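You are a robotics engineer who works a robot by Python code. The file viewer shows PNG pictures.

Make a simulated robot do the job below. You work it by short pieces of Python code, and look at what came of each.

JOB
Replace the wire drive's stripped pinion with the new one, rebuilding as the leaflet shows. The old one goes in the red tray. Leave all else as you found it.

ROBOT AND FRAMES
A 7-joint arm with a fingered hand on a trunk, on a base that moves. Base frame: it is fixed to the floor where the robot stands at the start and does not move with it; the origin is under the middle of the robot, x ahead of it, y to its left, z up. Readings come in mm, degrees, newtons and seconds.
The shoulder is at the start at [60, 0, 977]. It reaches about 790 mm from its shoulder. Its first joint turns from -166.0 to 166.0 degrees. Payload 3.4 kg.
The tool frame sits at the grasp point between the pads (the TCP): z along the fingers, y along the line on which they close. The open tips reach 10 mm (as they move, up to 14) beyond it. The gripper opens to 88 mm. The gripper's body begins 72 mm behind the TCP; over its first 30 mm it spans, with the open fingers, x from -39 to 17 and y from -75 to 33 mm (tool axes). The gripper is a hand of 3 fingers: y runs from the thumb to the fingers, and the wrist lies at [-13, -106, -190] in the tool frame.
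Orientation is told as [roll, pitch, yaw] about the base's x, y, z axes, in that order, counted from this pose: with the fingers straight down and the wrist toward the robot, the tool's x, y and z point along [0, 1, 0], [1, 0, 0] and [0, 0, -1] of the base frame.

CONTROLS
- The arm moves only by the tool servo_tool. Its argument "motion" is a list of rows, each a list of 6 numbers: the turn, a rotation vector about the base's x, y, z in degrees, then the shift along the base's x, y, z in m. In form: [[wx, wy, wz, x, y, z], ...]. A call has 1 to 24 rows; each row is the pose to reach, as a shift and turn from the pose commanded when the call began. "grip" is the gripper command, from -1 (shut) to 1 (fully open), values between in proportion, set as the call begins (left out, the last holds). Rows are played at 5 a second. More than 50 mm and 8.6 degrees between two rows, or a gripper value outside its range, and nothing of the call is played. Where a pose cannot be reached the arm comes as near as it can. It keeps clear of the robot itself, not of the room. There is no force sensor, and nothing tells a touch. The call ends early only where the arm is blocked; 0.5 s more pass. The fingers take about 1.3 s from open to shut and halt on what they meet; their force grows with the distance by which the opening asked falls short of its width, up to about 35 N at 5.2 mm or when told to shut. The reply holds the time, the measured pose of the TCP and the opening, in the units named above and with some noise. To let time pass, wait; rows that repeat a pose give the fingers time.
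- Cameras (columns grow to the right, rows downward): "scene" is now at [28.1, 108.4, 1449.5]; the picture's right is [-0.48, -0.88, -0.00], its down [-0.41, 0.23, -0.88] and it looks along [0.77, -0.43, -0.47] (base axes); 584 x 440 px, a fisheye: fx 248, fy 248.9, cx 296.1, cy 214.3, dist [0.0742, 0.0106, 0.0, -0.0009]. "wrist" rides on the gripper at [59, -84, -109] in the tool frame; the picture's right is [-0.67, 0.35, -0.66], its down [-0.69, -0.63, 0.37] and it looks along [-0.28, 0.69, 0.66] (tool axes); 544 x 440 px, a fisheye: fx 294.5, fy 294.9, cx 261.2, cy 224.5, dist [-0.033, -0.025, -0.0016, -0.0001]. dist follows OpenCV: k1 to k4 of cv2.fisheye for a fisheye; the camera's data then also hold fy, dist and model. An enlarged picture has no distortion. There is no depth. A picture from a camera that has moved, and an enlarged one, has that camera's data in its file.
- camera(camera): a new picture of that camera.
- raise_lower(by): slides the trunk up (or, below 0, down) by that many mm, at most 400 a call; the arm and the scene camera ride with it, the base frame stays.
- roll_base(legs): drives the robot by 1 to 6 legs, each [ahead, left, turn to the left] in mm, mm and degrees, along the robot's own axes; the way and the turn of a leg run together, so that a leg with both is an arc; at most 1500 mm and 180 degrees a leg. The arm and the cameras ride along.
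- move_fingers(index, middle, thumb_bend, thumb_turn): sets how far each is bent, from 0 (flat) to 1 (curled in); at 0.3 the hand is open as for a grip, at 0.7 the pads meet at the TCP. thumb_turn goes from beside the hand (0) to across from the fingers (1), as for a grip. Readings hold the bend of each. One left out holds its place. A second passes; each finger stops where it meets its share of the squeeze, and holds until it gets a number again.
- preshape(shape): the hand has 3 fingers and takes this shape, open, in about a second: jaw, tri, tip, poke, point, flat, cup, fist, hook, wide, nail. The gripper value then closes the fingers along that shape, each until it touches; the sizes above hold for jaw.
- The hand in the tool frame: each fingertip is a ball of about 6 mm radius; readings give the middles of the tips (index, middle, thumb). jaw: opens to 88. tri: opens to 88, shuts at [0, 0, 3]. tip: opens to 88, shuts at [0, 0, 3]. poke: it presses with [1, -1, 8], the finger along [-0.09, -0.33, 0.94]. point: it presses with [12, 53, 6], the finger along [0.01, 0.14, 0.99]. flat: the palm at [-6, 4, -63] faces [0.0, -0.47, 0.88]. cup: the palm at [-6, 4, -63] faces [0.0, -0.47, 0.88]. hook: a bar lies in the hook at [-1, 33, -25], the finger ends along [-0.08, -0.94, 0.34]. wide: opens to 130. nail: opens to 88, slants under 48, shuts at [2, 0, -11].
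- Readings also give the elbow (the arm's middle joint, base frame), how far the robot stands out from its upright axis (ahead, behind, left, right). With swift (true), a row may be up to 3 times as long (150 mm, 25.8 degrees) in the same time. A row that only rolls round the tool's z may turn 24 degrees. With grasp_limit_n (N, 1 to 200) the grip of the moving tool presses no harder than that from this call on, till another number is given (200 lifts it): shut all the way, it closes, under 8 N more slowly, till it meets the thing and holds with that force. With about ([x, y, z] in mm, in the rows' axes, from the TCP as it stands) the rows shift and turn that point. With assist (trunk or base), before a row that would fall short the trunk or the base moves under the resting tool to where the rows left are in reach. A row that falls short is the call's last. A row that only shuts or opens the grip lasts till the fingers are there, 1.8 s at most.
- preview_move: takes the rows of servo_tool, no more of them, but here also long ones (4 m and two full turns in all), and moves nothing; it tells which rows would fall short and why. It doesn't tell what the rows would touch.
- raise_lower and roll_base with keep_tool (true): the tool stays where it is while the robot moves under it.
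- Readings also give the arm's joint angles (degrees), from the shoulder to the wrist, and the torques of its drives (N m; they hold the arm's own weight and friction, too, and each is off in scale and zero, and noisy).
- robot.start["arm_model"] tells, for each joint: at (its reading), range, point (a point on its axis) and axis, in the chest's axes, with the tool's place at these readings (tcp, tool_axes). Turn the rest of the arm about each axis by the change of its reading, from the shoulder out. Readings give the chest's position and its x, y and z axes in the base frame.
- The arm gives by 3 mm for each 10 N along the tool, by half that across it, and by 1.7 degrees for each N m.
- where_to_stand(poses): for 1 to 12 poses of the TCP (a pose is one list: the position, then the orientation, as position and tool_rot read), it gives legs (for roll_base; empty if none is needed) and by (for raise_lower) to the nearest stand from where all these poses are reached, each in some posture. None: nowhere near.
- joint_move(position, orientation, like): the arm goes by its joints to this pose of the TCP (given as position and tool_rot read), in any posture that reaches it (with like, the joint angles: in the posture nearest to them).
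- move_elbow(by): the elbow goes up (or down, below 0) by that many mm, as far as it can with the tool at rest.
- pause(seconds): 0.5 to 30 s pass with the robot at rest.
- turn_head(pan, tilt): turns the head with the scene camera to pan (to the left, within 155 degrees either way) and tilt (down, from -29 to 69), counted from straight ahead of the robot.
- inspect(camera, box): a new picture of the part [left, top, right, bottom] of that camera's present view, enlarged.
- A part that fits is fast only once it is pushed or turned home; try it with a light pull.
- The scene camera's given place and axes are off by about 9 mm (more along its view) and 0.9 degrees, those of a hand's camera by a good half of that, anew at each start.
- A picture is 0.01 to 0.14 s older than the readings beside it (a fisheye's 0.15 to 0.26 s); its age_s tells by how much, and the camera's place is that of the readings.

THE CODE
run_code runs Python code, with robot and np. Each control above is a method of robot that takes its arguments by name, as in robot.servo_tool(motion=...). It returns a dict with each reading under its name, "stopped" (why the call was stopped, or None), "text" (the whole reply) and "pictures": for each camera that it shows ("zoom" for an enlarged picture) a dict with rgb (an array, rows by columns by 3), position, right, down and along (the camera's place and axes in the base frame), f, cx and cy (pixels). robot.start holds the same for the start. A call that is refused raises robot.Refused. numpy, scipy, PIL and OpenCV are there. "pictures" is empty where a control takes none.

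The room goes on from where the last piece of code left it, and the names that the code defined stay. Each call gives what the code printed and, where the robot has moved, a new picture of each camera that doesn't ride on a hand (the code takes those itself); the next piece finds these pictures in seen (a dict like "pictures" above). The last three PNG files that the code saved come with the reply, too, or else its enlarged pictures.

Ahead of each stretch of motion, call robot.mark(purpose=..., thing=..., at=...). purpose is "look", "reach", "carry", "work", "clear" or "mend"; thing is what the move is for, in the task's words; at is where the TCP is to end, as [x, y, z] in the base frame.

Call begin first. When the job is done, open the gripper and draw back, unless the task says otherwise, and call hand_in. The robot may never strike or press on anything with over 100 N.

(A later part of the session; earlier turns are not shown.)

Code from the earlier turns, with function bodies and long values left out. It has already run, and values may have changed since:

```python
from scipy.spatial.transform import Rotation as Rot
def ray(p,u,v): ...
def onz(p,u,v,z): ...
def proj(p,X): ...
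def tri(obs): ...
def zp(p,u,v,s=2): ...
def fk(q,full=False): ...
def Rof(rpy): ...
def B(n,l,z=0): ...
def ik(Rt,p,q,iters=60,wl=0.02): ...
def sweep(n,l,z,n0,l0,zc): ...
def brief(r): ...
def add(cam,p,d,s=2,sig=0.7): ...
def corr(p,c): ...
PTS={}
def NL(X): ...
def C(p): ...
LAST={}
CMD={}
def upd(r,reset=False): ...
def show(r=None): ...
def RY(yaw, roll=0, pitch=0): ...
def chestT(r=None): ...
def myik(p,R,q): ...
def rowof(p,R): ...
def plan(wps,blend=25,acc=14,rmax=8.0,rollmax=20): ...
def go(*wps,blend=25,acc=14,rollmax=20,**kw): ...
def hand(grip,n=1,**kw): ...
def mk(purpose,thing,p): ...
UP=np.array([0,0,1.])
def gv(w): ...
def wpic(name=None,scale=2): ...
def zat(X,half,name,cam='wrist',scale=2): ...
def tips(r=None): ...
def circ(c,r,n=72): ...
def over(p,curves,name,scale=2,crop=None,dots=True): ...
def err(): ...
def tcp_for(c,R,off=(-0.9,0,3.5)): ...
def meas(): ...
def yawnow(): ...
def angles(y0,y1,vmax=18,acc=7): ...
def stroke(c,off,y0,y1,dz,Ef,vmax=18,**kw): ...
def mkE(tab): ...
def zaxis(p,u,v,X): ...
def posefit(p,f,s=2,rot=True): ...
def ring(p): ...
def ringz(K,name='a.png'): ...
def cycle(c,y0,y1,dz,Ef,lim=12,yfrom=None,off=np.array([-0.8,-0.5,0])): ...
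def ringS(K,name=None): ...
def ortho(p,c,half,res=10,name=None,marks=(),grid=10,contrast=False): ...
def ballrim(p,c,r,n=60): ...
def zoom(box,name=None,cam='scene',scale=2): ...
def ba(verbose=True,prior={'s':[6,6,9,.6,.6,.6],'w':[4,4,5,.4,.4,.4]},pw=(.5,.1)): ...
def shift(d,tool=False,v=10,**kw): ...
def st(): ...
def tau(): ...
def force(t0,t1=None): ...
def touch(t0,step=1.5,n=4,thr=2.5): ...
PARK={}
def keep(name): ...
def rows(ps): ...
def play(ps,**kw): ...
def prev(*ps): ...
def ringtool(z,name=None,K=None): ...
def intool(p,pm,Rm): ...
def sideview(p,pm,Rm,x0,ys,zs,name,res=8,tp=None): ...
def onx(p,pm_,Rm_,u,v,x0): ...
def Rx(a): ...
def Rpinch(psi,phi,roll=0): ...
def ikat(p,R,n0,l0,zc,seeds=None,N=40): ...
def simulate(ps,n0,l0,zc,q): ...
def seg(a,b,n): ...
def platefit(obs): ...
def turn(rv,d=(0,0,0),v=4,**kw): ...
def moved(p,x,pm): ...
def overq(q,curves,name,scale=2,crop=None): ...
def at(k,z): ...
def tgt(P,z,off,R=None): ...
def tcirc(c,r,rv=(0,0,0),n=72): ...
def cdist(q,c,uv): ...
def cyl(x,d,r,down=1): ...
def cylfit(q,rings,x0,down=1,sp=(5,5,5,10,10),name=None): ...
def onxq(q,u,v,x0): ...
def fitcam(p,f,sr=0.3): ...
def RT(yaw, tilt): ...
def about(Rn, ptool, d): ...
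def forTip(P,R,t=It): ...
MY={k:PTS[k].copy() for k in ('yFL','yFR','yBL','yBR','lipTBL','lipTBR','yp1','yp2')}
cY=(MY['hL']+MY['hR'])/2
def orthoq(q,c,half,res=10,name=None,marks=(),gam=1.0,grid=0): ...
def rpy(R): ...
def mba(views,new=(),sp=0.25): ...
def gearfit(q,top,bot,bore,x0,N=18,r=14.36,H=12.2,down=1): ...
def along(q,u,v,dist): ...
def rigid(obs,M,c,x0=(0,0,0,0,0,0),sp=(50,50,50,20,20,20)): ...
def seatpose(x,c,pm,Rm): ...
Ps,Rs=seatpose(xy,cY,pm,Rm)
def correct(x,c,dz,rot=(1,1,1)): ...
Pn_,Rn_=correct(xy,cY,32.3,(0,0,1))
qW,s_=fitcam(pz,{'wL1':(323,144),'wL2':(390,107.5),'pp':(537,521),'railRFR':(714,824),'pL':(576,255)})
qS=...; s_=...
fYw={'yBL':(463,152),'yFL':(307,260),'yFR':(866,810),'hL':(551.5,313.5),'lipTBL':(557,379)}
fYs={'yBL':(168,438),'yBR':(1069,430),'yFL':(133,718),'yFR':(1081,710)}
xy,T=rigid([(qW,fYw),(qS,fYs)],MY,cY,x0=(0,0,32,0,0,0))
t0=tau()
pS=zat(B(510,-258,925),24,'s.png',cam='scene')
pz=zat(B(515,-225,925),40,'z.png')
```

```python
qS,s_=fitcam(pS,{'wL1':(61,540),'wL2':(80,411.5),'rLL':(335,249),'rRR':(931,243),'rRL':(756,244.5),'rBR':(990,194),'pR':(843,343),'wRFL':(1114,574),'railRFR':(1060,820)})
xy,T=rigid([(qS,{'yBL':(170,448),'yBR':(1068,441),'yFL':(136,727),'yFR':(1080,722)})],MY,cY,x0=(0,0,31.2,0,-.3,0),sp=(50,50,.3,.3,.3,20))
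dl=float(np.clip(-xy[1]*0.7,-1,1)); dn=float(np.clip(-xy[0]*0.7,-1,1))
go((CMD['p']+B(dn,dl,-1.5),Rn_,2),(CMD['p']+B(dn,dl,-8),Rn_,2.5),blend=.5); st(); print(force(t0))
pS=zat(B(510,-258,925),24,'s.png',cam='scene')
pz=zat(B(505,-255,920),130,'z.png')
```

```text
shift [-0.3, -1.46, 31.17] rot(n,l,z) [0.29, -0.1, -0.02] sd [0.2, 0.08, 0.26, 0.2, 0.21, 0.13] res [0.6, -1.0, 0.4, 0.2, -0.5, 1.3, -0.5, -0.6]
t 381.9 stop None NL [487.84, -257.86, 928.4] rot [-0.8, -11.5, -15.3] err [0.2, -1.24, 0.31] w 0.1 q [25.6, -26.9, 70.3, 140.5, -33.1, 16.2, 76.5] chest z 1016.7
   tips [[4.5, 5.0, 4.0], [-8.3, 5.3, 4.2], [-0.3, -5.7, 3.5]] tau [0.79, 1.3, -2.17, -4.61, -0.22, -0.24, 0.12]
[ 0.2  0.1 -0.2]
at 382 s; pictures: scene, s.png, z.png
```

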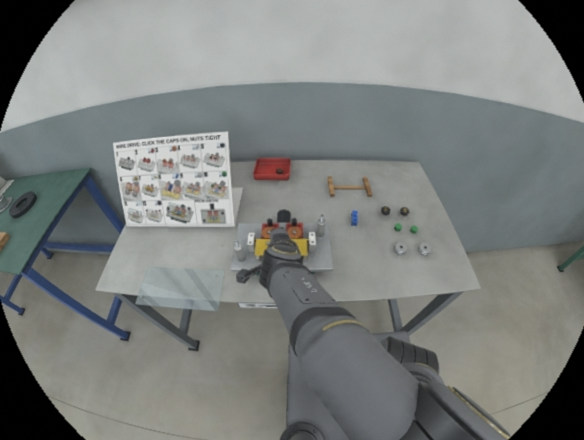

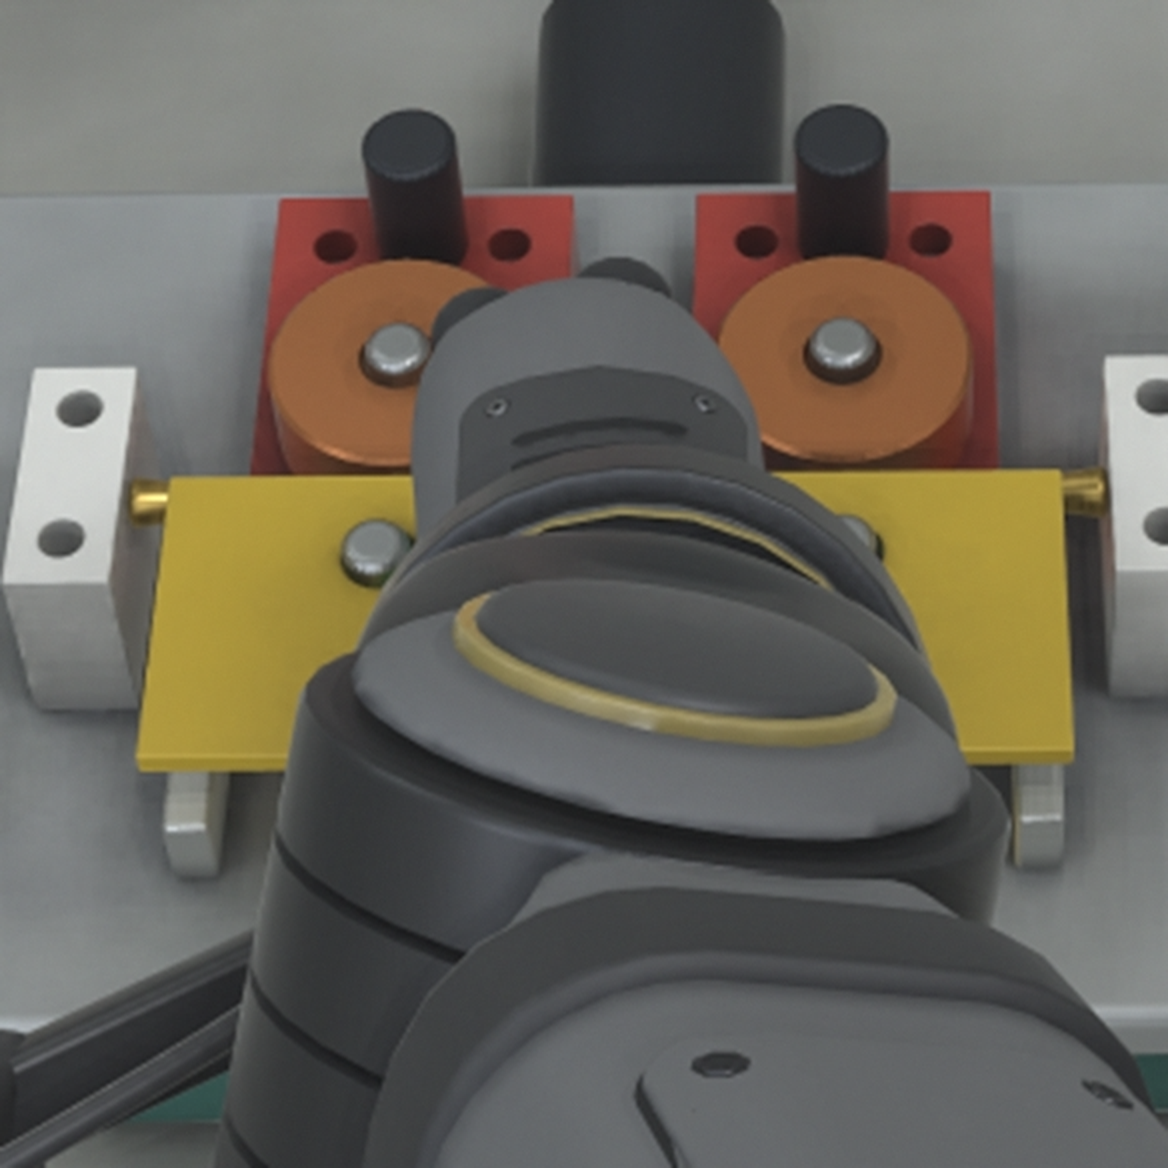

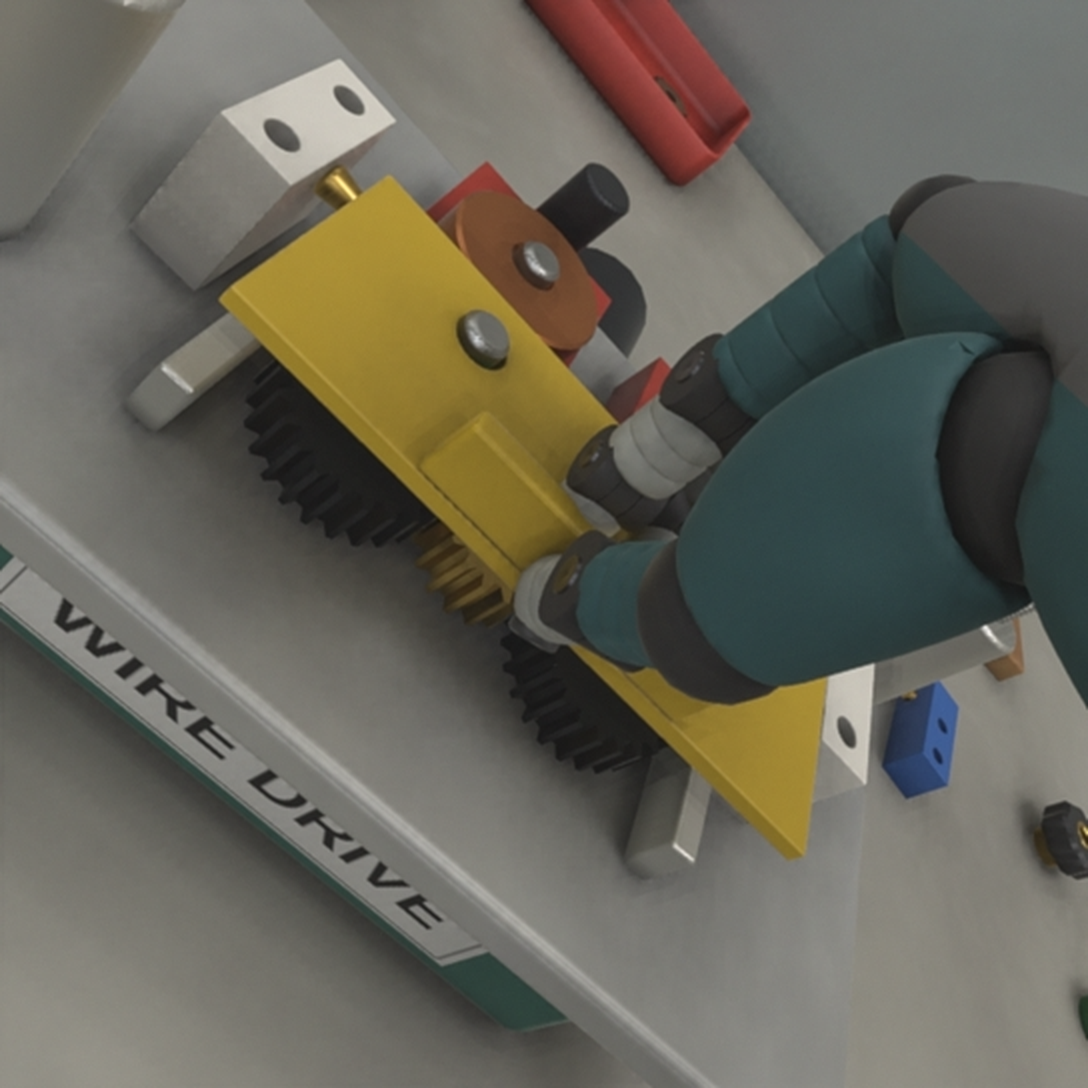

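```python
mk('work','yellow plate',Ps)
shift((0,0,-21.5),v=5); st(); print(force(t0))
touch(t0,1.2,4,2.5)
pS=zat(B(510,-258,905),24,'s.png',cam='scene')
pz=zat(B(505,-255,900),130,'z.png')
```

```text
t 383.8 stop None NL [487.97, -257.93, 906.8] rot [-0.8, -11.5, -15.3] err [0.33, -1.3, 0.21] w 0.1 q [32.2, -24.7, 78.6, 141.8, -50.2, 14.4, 95.2] chest z 1017.0
   tips [[4.5, 5.0, 4.0], [-8.3, 5.3, 4.2], [-0.3, -5.7, 3.5]] tau [0.82, 1.76, -1.98, -4.34, -0.15, -0.02, 0.11]
[ 1.6  1.  -0.9]
   z 906.6 NL [ 488.2 -257.4] err [ 0.6 -0.8  1.2] F [ 2.2  1.  -0.6] 0.1
   z 907.8 NL [ 488.3 -255.6] err [0.6 1.  3.6] F [3.2 0.8 6. ] 0.1
at 385 s; pictures: scene, s.png, z.png
```

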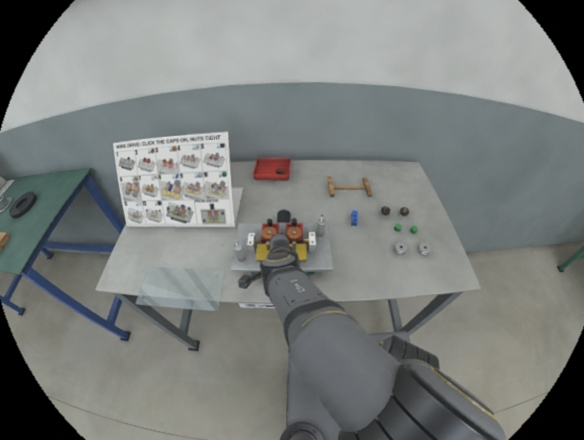

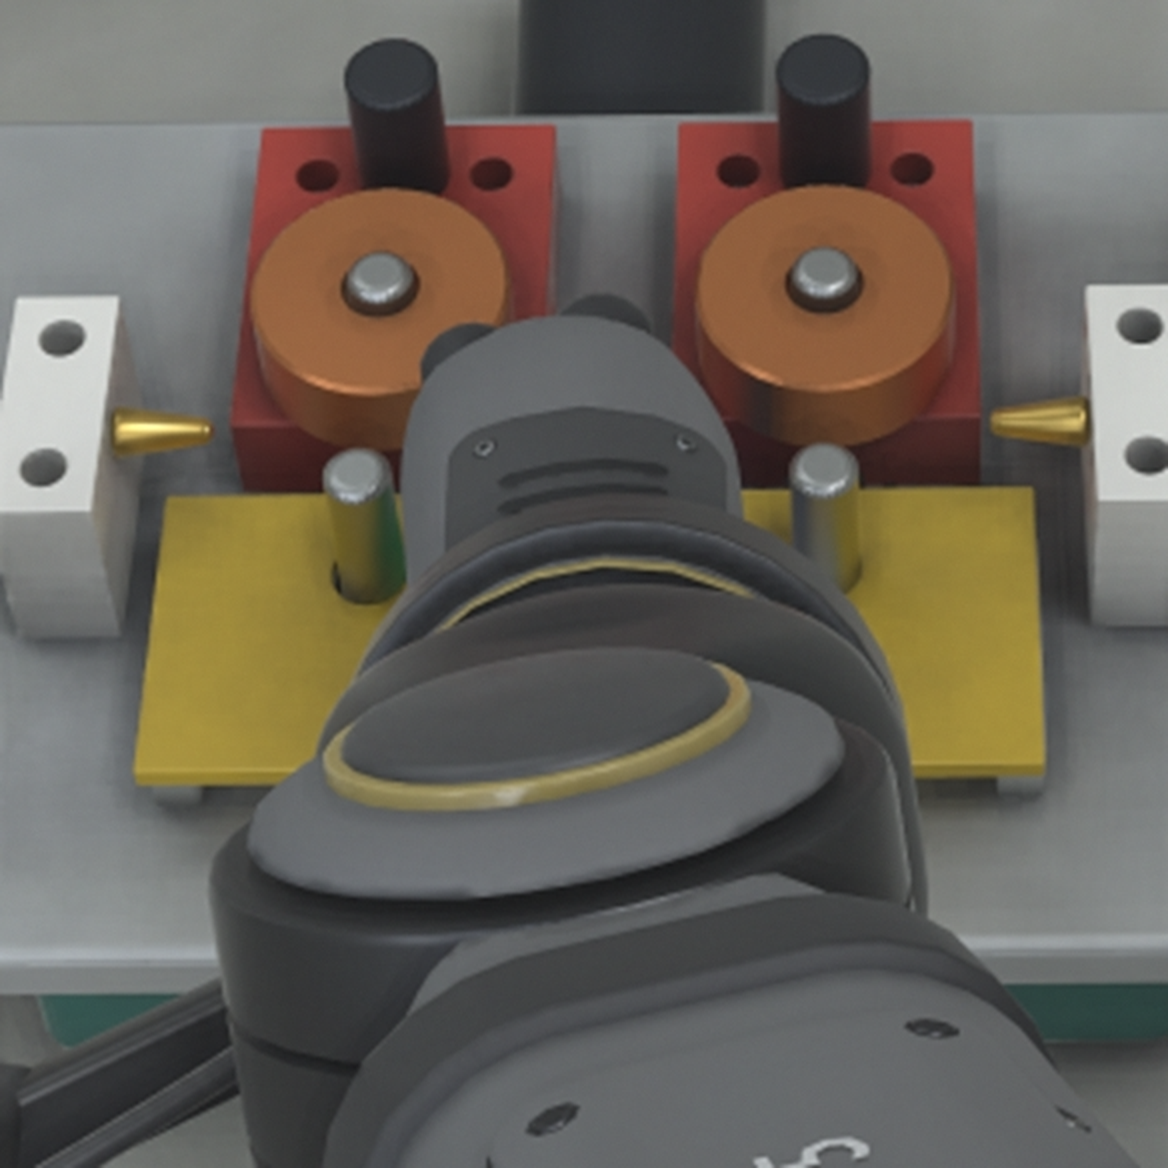

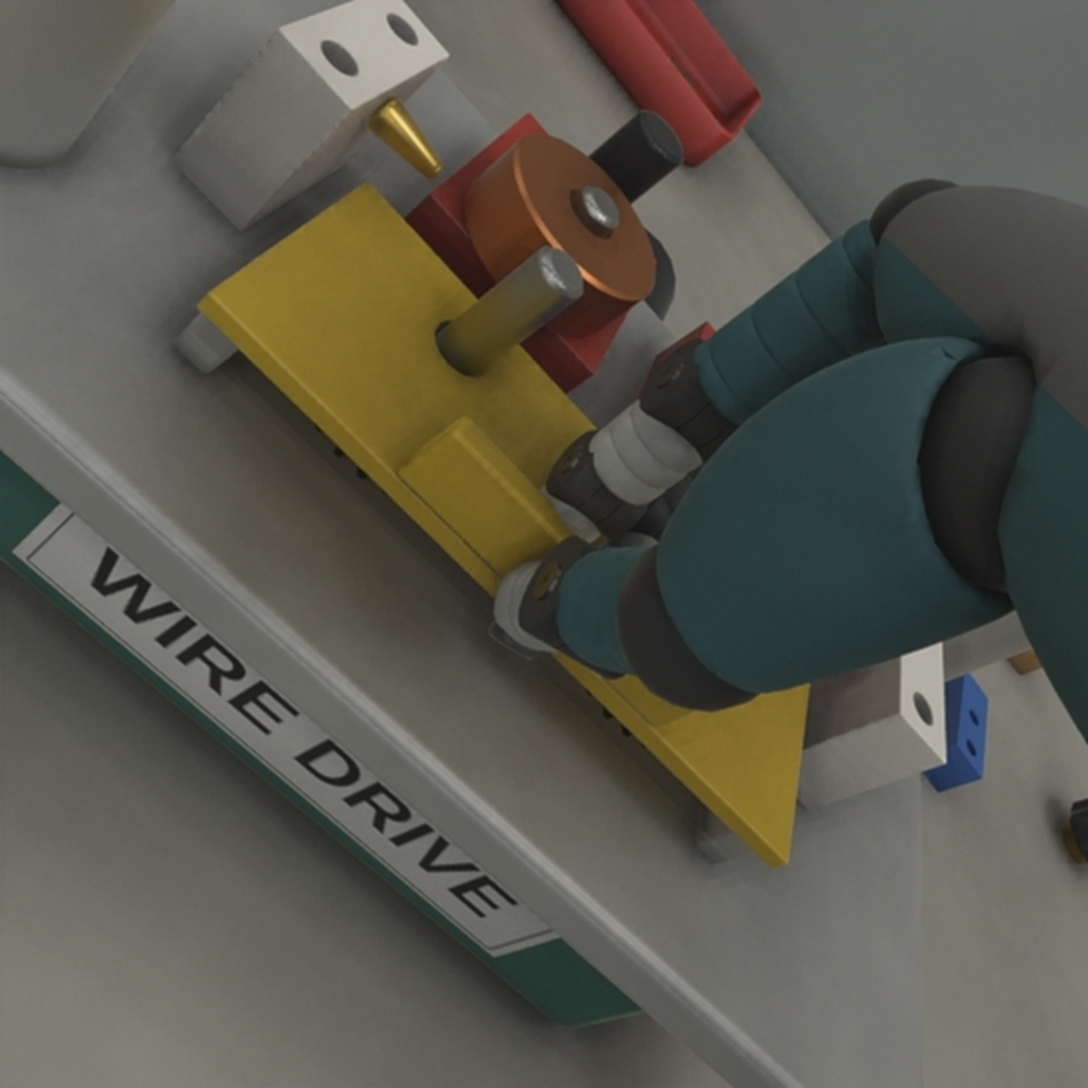

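```python
mk('clear','yellow plate',CMD['p']+UP*60)
play([(CMD['p']+UP*1.5,CMD['R'])],grip=gv(11)); 
if LAST['width']<8: hand(gv(11))
st()
p0=CMD['p'].copy(); R_=CMD['R']
play(plan([(p0+UP*22,R_,10)],25,14))
Rp=RY(80); Gb=PARK['blue']['p'].copy()
mk('reach','blue guide',Gb)
go((B(510,-275,990),RT(8,9),40),(B(560,-430,995),RT(40,3),48),(B(685,-488,925),RY(74),48),(Gb+UP*22,Rp,20),blend=30,grip=gv(27)); st()
pz=zat(Gb+B(-10,0,0),80,'z.png')
pS=zat(Gb,14,'s.png',cam='scene')
pD=zat(B(520,-258,905),16,'d.png',cam='scene')
```

```text
t 386.7 stop None NL [488.19, -256.06, 907.9] rot [-0.8, -11.6, -15.3] err [0.56, 0.56, 2.21] w 13.9 q [32.6, -24.9, 79.1, 141.7, -50.2, 14.3, 95.3] chest z 1017.0
   tips [[5.3, 12.2, 3.3], [-9.0, 13.2, 3.3], [0.0, -11.2, 2.3]] tau [0.34, 2.15, -2.33, -3.97, -0.07, 0.02, 0.09]
t 391.6 stop None NL [692.36, -491.88, 859.2] rot [0.0, 0.3, 61.6] err [1.07, -1.65, 0.1] w 27.6 q [-136.7, -63.2, -124.7, 66.3, -11.5, 66.2, -85.6] chest z 1016.2
   tips [[5.1, 18.9, 3.4], [-9.1, 20.1, 2.7], [0.2, -20.4, 2.1]] tau [-0.02, 11.75, 4.19, -3.45, 0.38, -0.02, 0.04]
at 392 s; pictures: scene, z.png, s.png, d.png
```

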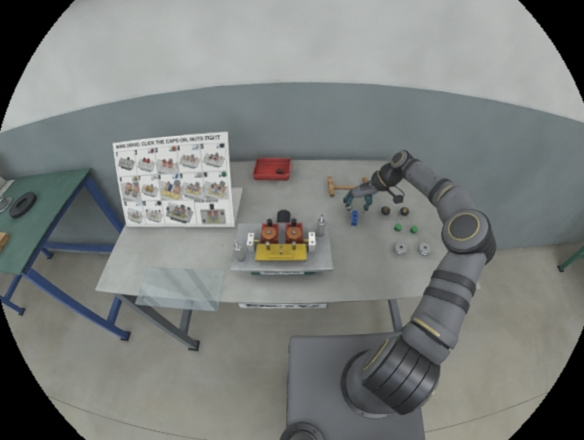

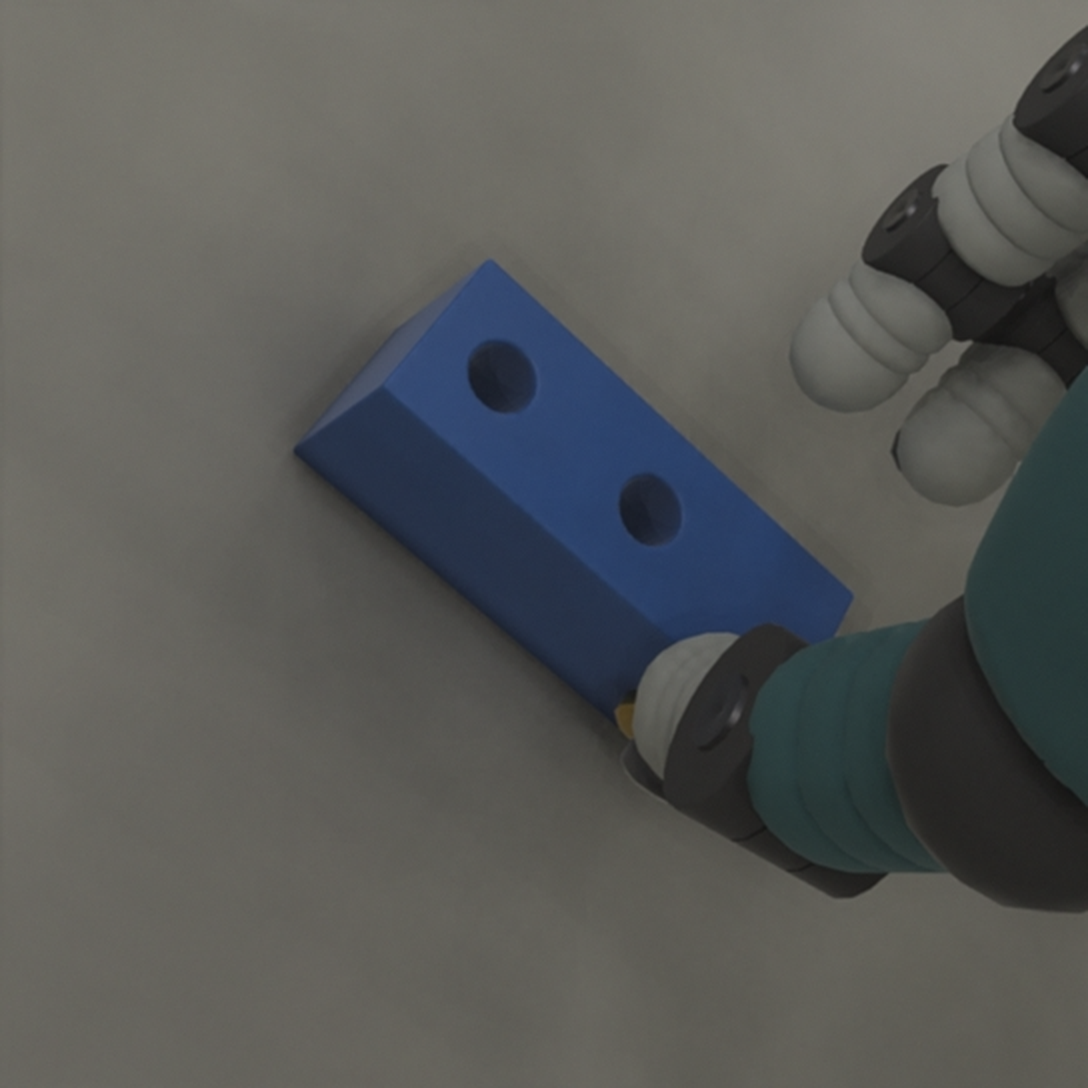

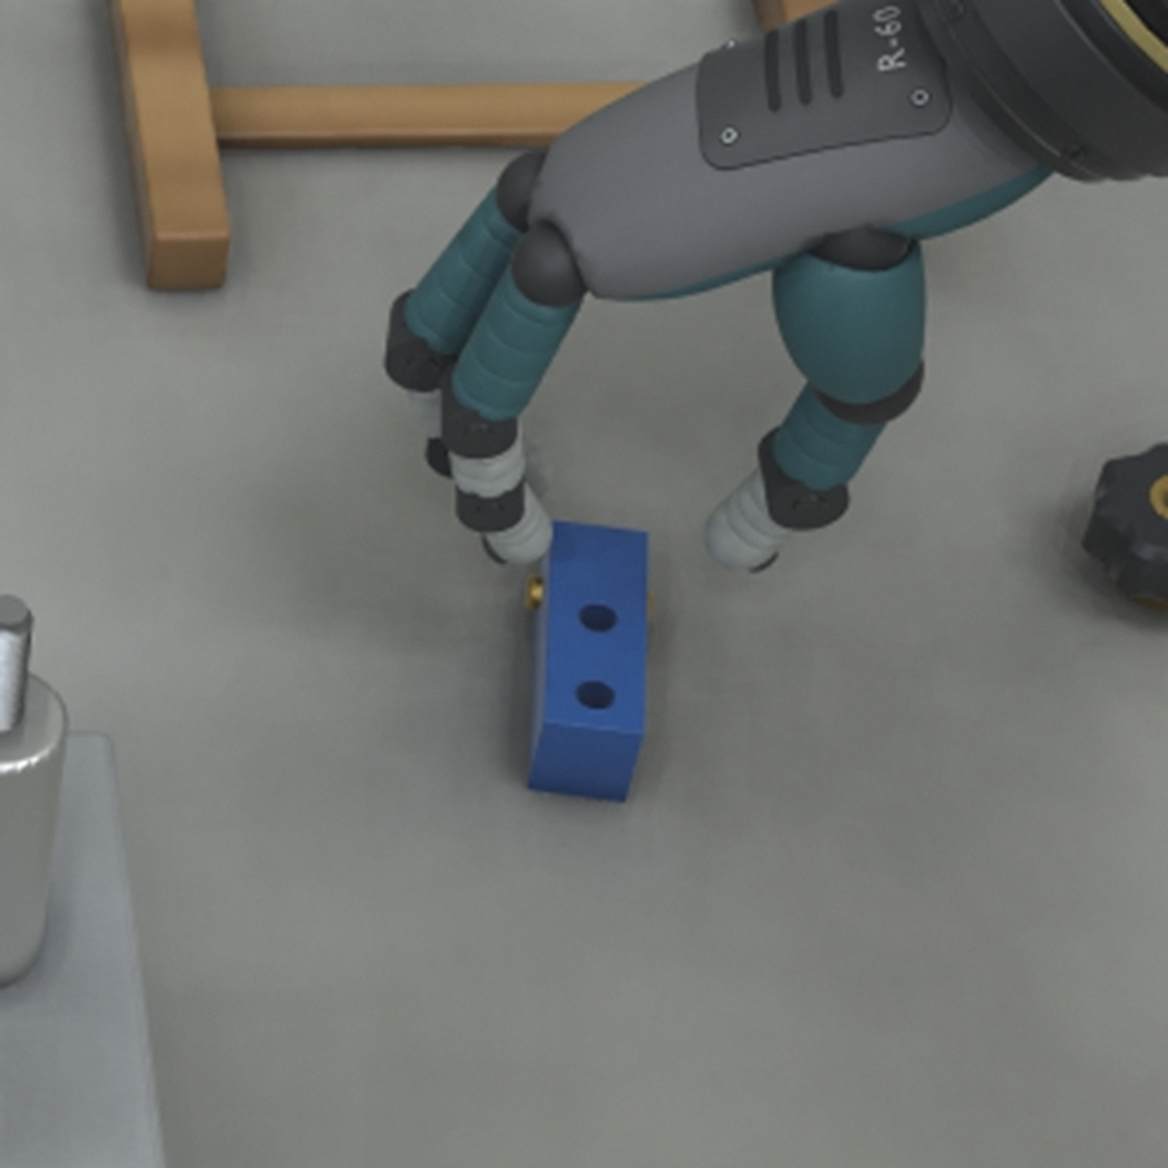

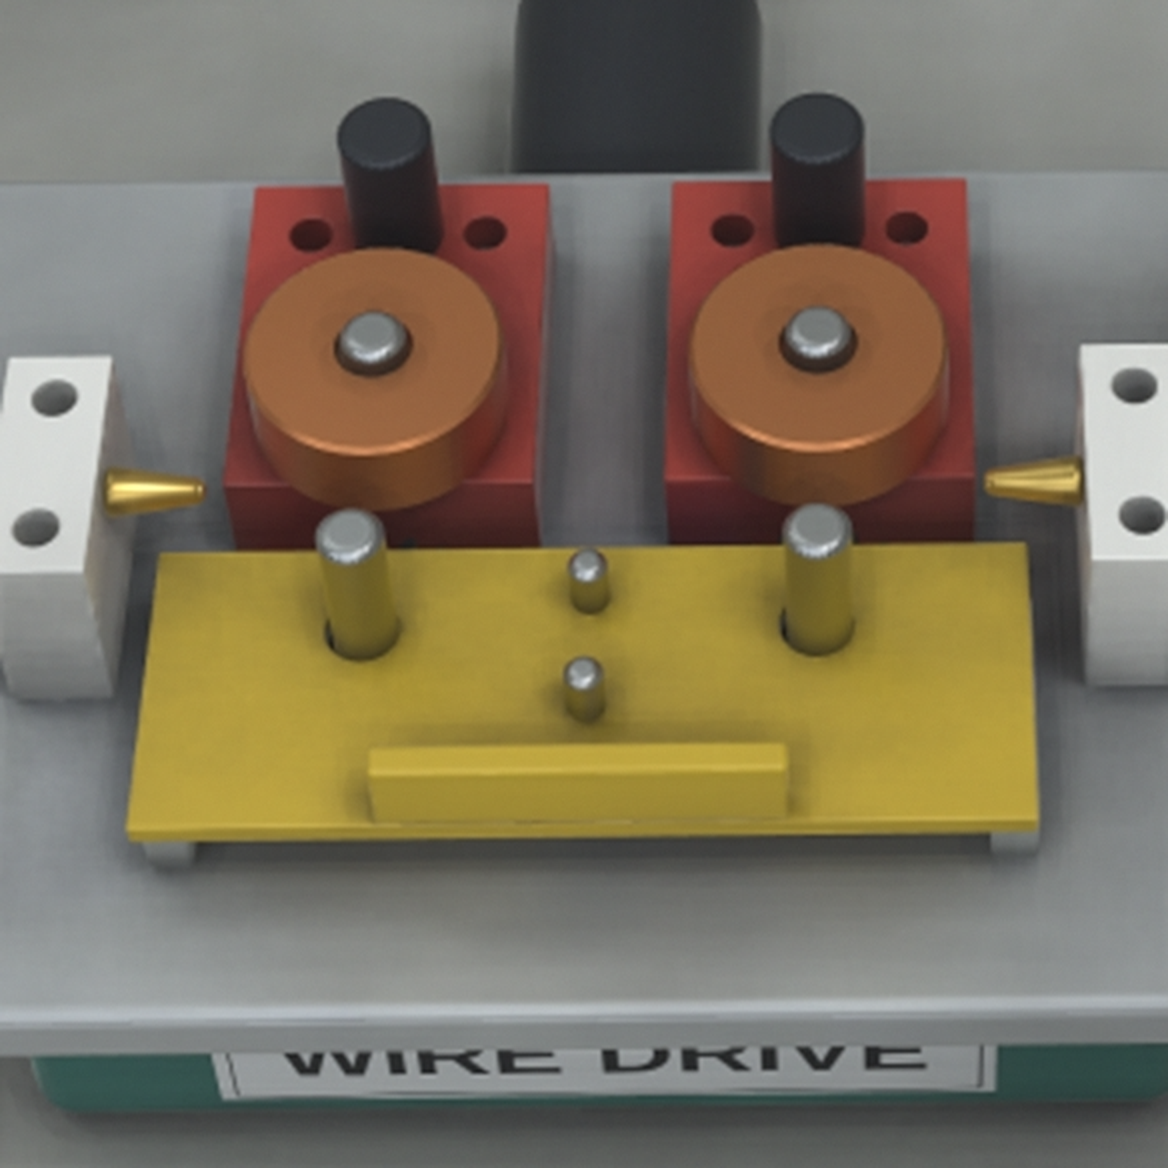

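```python
qD,s_=fitcam(pD,{'wL1':(36,527),'wL2':(54,397),'wR2':(1134,386),'wR1':(1143,515),'rRR':(906,228),'rRL':(732,230),'rLL':(310,234),'rBR':(965,179),'shL':(350,531),'shR':(817,526),'pL':(373,333),'pR':(819,329)})
xy,T=rigid([(qD,{'yBL':(160,552),'yBR':(1025,543),'yFL':(128,828),'yFR':(1037,819),'yp1':(582,669),'yp2':(587,561)})],MY,cY,sp=(50,50,.1,.1,.1,20))
for k in MY:
    if k in PTS: PTS[k]=T(MY[k])
print(NL(PTS['yp1']),NL(PTS['yp2']))
ex=(PTS['capR']-PTS['capL']); ex[2]=0; ex/=np.linalg.norm(ex); en=np.array([-ex[1],ex[0],0]); print(NL(en))
cB=np.r_[(PTS['yp1']+PTS['yp2'])[:2]/2,896.8]
def bp(a,b,z): return cB+a*en-b*ex+UP*z
MB={'b1':bp(-9.5,0,20.1),'b2':bp(9.5,0,20.1),'FL':bp(-17.3,8.85,20),'FR':bp(-17.3,-8.85,20),'BL':bp(32.7,8.85,20),'BR':bp(32.7,-8.85,20),'FRb':bp(-17.3,-8.85,0),'FLb':bp(-17.3,8.85,0)}
pm,Rm=meas()
fb={'b1':(502.5,376),'b2':(650.5,509.5),'FL':(490,259),'FR':(385,387),'BL':(854,597),'FRb':(293,450)}
xb,T=rigid([(C(pz),fb)],MB,cB,x0=(160,-230,-78,0,0,-10))
xb,T=rigid([(C(pz),fb)],MB,cB,x0=(160,-230,-78,0,0,-10),sp=(50,50,50,.2,.2,20))
Gm=bp(16.3,0,17.8); print('grip',NL(T(Gm)),'now',NL(pm))
```

```text
shift [0.61, 0.65, -0.04] rot(n,l,z) [0.01, -0.0, -0.02] sd [0.1, 0.06, 0.1, 0.09, 0.09, 0.09] res [-0.8, -0.6, 1.8, -0.3, -1.6, 0.4, 0.3, -0.6, 0.3, -0.3, -0.0, 0.9]
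[ 505.7 -257.5  906.2] [ 524.4 -257.3  906.5]
[1. 0. 0.]
shift [161.29, -229.34, -79.37] rot(n,l,z) [0.47, -0.41, -11.0] sd [0.16, 0.21, 0.32, 0.37, 0.28, 0.2] res [0.8, 0.9, 0.0, 1.2, 2.1, -0.2, -2.0, -1.3, -0.7, -1.6, -0.2, 1.0]
shift [161.18, -229.51, -79.25] rot(n,l,z) [0.12, -0.15, -10.9] sd [0.12, 0.18, 0.3, 0.18, 0.16, 0.15] res [1.2, 0.8, 0.3, 1.2, 2.1, -0.3, -1.3, -1.5, -1.2, -1.6, -1.2, 1.4]
grip [ 692.3 -489.9  835.4] now [ 692.4 -491.9  859.2]
at 392 s; pictures: none, as the robot has not moved
```

```python
Rp=RT(79.8,2.5); t0=tau(); p0=CMD['p'].copy(); d=B(691.8,-490.4,835.8)-pm
go((p0+np.r_[d[:2],-9],Rp,9),(p0+d,Rp,6),blend=2,grip=gv(23)); st(); F=force(t0); print(F)
assert F[2]<4
hand(gv(11),grasp_limit_n=12); st(); print(force(t0))
mk('carry','blue guide',Gm)
go((CMD['p']+UP*10,Rp,7),(CMD['p']+UP*55,Rp,22),blend=3); st()
pz=zat(meas()[0]+B(-10,0,-5),80,'z.png')
```

```text
t 393.8 stop None NL [691.03, -491.69, 836.0] rot [0.1, -2.4, 61.8] err [0.31, -2.93, 0.3] w 22.3 q [-135.3, -66.6, -124.0, 67.5, -11.4, 63.7, -87.9] chest z 1016.2
   tips [[4.5, 16.6, 4.0], [-8.7, 18.7, 3.1], [-0.3, -17.8, 2.9]] tau [0.1, 11.79, 4.6, -3.35, 0.44, 0.0, 0.06]
[ 0.1 -0.2 -0.6]
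t 394.8 stop None NL [691.23, -489.09, 835.3] rot [0.1, -2.4, 61.8] err [0.5, -0.34, -0.4] w 16.4 q [-135.4, -66.7, -124.1, 67.4, -11.4, 63.7, -87.9] chest z 1016.2
   tips [[4.5, 14.5, 2.9], [-10.0, 12.9, 2.6], [0.0, -12.4, 2.0]] tau [0.51, 12.4, 4.85, -3.05, 0.52, 0.03, 0.08]
[ 0.5 -0.  -1.5]
t 396.4 stop None NL [690.54, -487.01, 890.0] rot [0.1, -2.4, 61.8] err [-0.19, 1.75, -0.7] w 15.9 q [-134.5, -61.8, -120.8, 66.3, -10.5, 68.8, -84.4] chest z 1016.2
   tips [[3.8, 12.4, 3.4], [-10.0, 12.9, 2.6], [0.0, -12.4, 2.0]] tau [0.14, 12.35, 4.81, -3.51, 0.55, 0.09, 0.09]
at 396 s; pictures: scene, z.png
```

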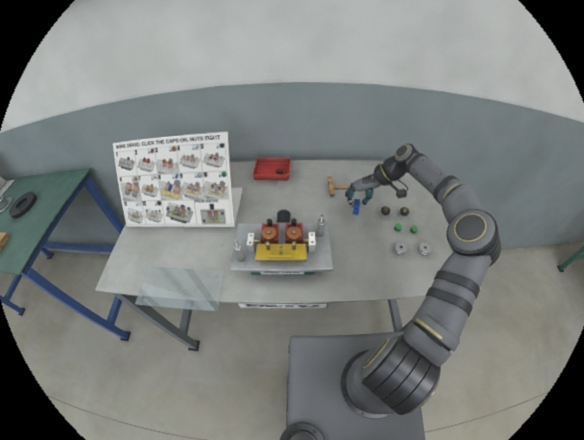

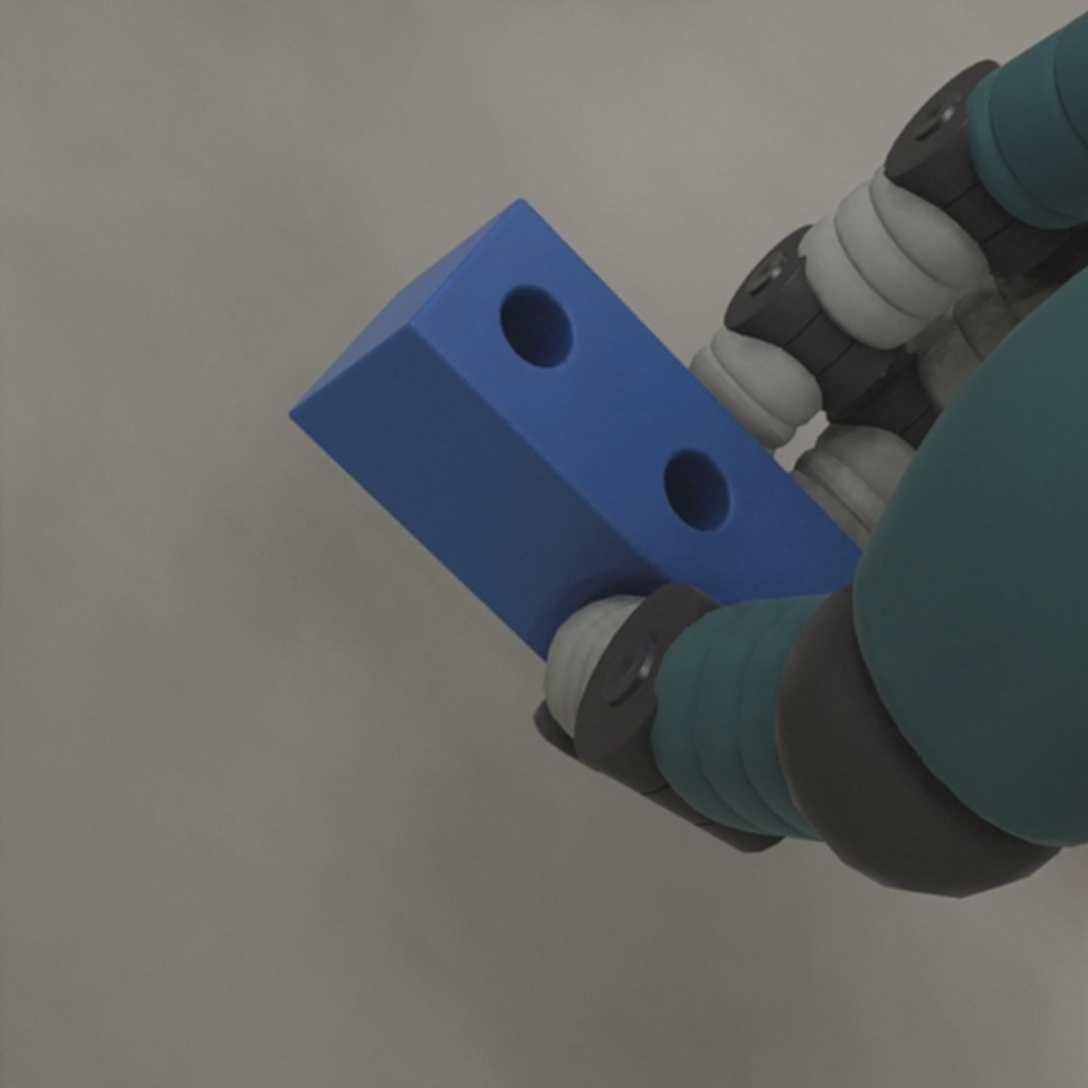

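```python
pm,Rm=meas()
fb={'b1':(536.5,326),'b2':(697.5,489.5),'FL':(522,197),'FR':(411,323),'FRb':(288,414)}
xb,T=rigid([(C(pz),fb)],MB,cB,x0=(160,-230,-25,0,0,-10))
Ps,Rs=seatpose(xb,cB,pm,Rm); print(NL(Ps),rpy(Rs))
assert np.abs(xb[3:5]).max()<7
Hb=Ps+UP*19-B(1,0,0)
go((B(660,-480,940),Rp,40),(B(545,-440,990),Rs,48),(B(530,-280,990),Rs,45),(Hb+UP*25,Rs,25),(Hb,Rs,14),blend=30); st()
pz=zat(B(520,-258,915),95,'z.png')
pS=zat(B(520,-258,915),16,'s.png',cam='scene')
```

```text
shift [161.01, -226.02, -22.17] rot(n,l,z) [0.55, -0.84, -13.66] sd [0.15, 0.25, 0.31, 0.36, 0.3, 0.29] res [1.3, 0.2, -0.8, -1.0, 1.0, 0.1, -0.9, 0.1, -0.6, 0.6]
[ 530.2 -257.3  912. ] [ 0.9 -1.8 75.4]
t 400.0 stop None NL [529.4, -255.81, 930.7] rot [1.2, -1.8, 75.4] err [0.22, 1.5, -0.26] w 16.1 q [-135.6, -37.4, -105.0, 108.5, 1.3, 47.1, -71.8] chest z 1016.1
   tips [[3.8, 12.4, 3.4], [-9.2, 12.8, 2.9], [0.0, -12.4, 2.0]] tau [0.76, 7.04, 4.11, -3.77, 0.42, -0.07, 0.07]
at 400 s; pictures: scene, z.png, s.png
```

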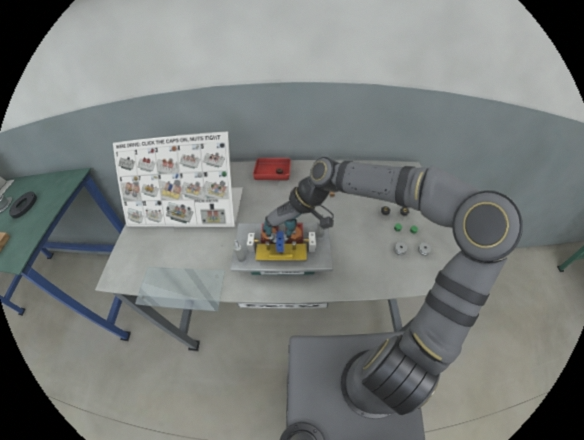

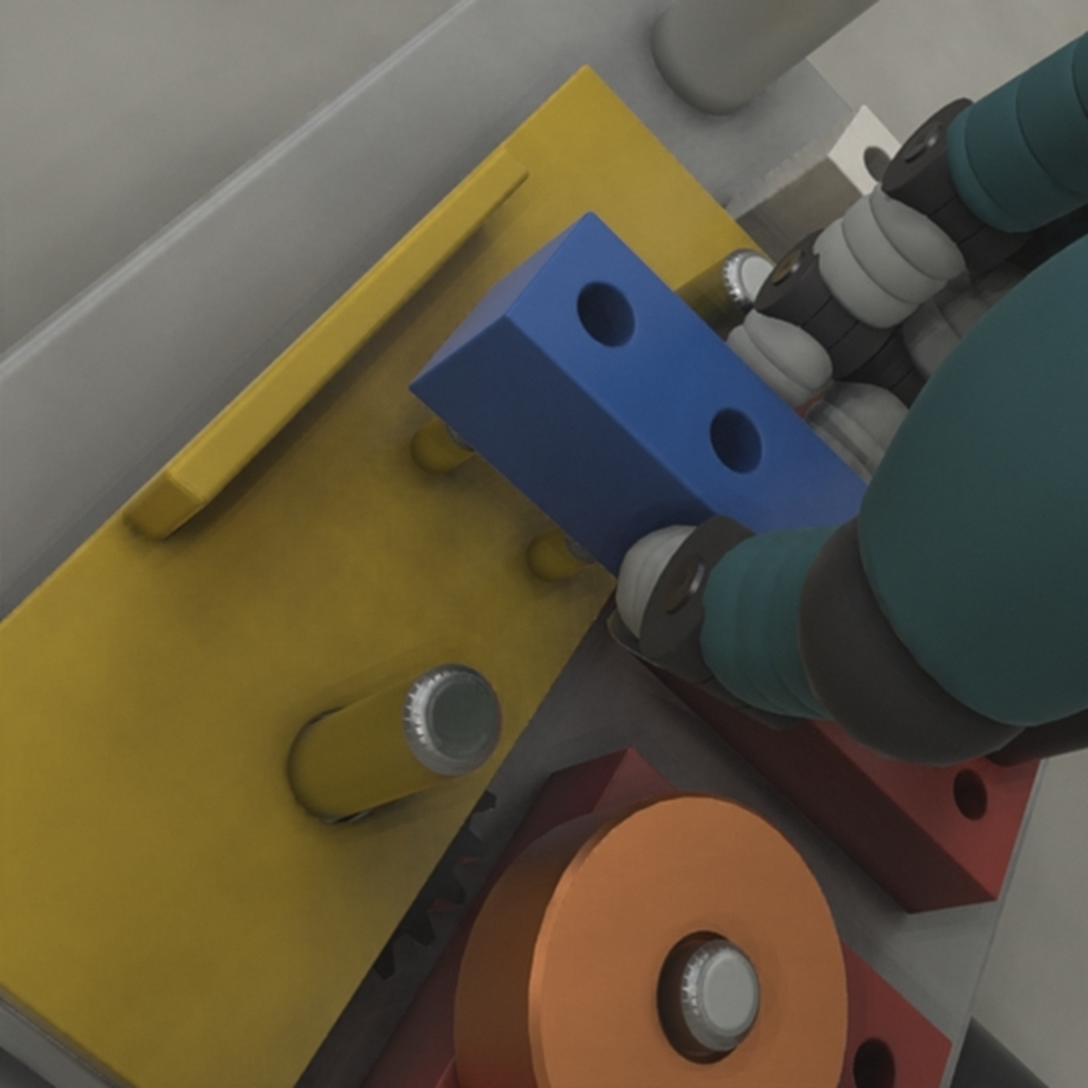

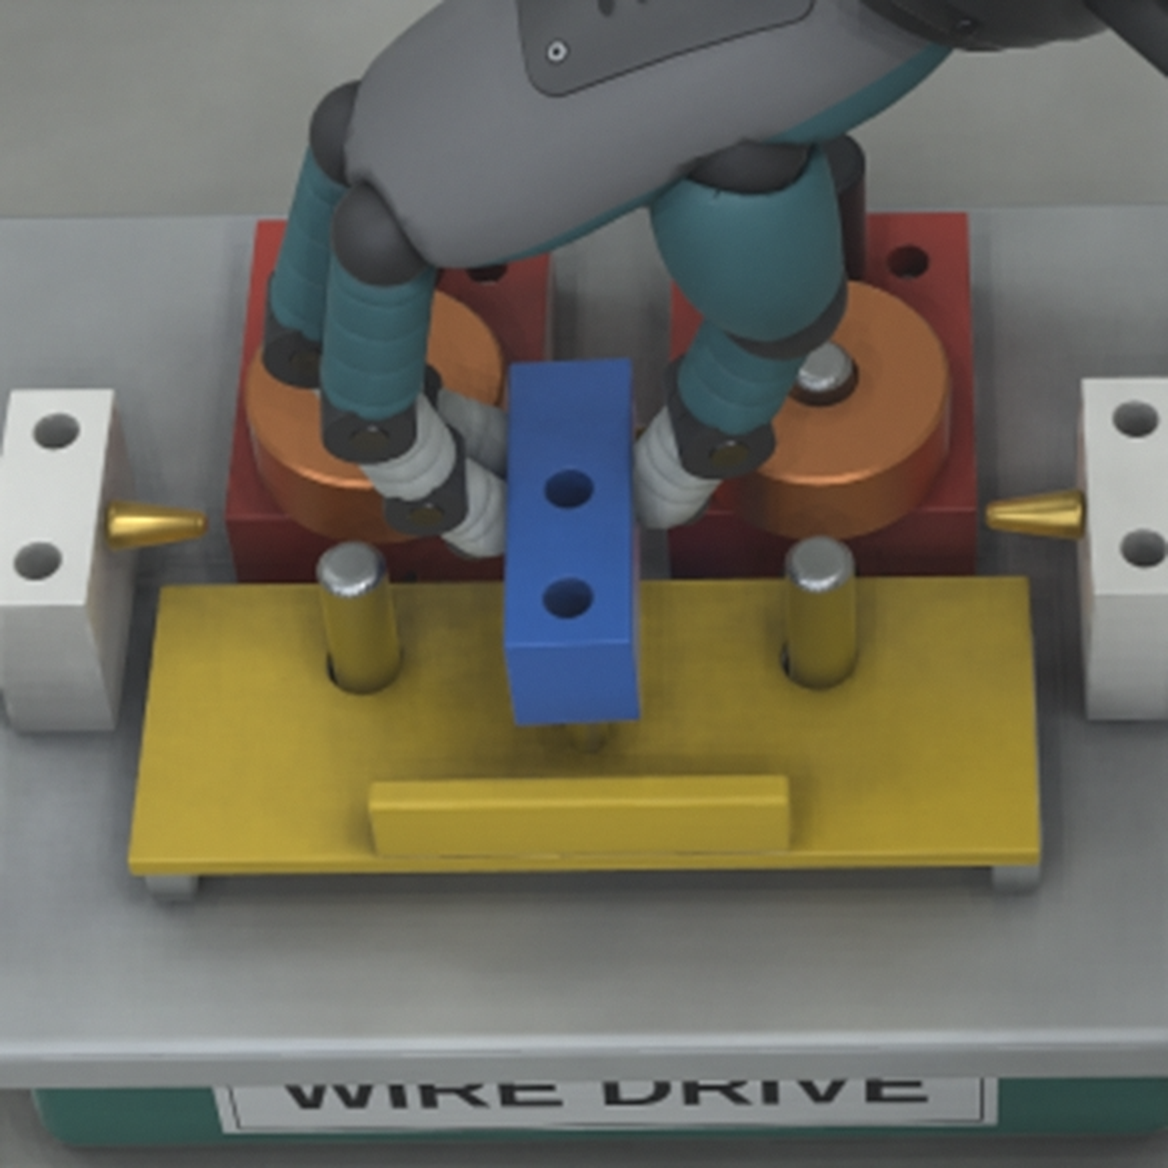

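```python
qW,s_=fitcam(pz,{'shR':(462,717),'pR':(724,992),'rRL':(875,1068),'yFL':(588,65),'lipTBL':(529,176),'lipTBR':(207,504)}); print(NL(s_.x[:3]),np.round(s_.fun,1))
fS_={'wL1':(37,560),'wL2':(56,431),'wR2':(1135,419),'wR1':(1144,548),'rRR':(908,261),'rBR':(967,212),'shL':(352,564),'shR':(819,559),'yBL':(161,586),'yBR':(1027,576),'yFL':(130,861),'yFR':(1039,852)}
qS,s_=fitcam(pS,fS_); print(NL(s_.x[:3]),np.round(s_.fun,1))
fbw={'b1':(605.5,314.5),'b2':(736,440.5),'FL':(591,210),'FR':(509,315),'FRb':(410,387)}
fbs={'b1':(568,598),'b2':(569,488),'FL':(503,646),'FR':(631,642),'BL':(510,364),'BR':(631,359),'FRb':(640,719),'FLb':(515,724)}
xb,T=rigid([(qW,fbw),(qS,fbs)],MB,cB,x0=(0,0,19,0,0,0))
print([NL(T(bp(a,0,0))-bp(a,0,0)) for a in (-9.5,9.5)])
```

```text
[-0.5 -0.7  1.9] [-0.4  1.3 -0.1 -0.5  0.   0.  -1.2  1.5  1.9 -1.5 -0.2 -0.7 -0.1  0.4 -0.9 -0.2 -0.2  0.6]
[-0.2  0.1 -0.1] [ 0.3 -0.1 -0.  -0.2  0.2 -0.4 -0.2 -0.2 -0.3 -0.4  0.   0.8  0.3  0.4 -0.2  0.5  0.2 -0.4  0.6 -0.1 -0.6  0.5 -0.2 -0.3 -0.1 -0.  -0.1 -0.   0.1 -0. ]
shift [-2.24, 0.59, 19.37] rot(n,l,z) [-0.64, 0.2, 1.61] sd [0.07, 0.09, 0.09, 0.27, 0.18, 0.14] res [2.2, -0.6, 0.9, -1.2, 1.4, 0.6, -2.0, -0.1, -1.7, 1.8, -0.2, -0.9, 0.1, 0.1, 1.0, 0.0, -0.4, -1.0, 0.7, -0.2, -0.3, 0.1, -1.3, 1.6, 0.1, 1.5]
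[array([-2.2,  0.3, 19.4]), array([-2.2,  0.9, 19.3])]
at 400 s; pictures: none, as the robot has not moved
```

```python
Pn_,Rn_=correct(xb,cB,12.0,(0.7,0,1))
go((np.r_[Pn_[:2],CMD['p'][2]-3.5],Rn_,4),(Pn_,Rn_,4),blend=1.5); st()
pz=zat(B(520,-258,915),95,'z.png')
pS=zat(B(520,-258,915),16,'s.png',cam='scene')
```

```text
t 400.9 stop None NL [531.19, -258.06, 924.8] rot [1.1, -2.3, 74.0] err [-0.24, 0.41, 1.2] w 16.1 q [-135.5, -38.0, -105.7, 109.3, 1.2, 45.1, -71.7] chest z 1016.1
   tips [[3.8, 12.4, 3.4], [-9.2, 12.8, 2.9], [0.0, -12.4, 2.0]] tau [0.24, 6.29, 3.79, -3.67, 0.35, -0.18, 0.07]
at 401 s; pictures: scene, z.png, s.png
```

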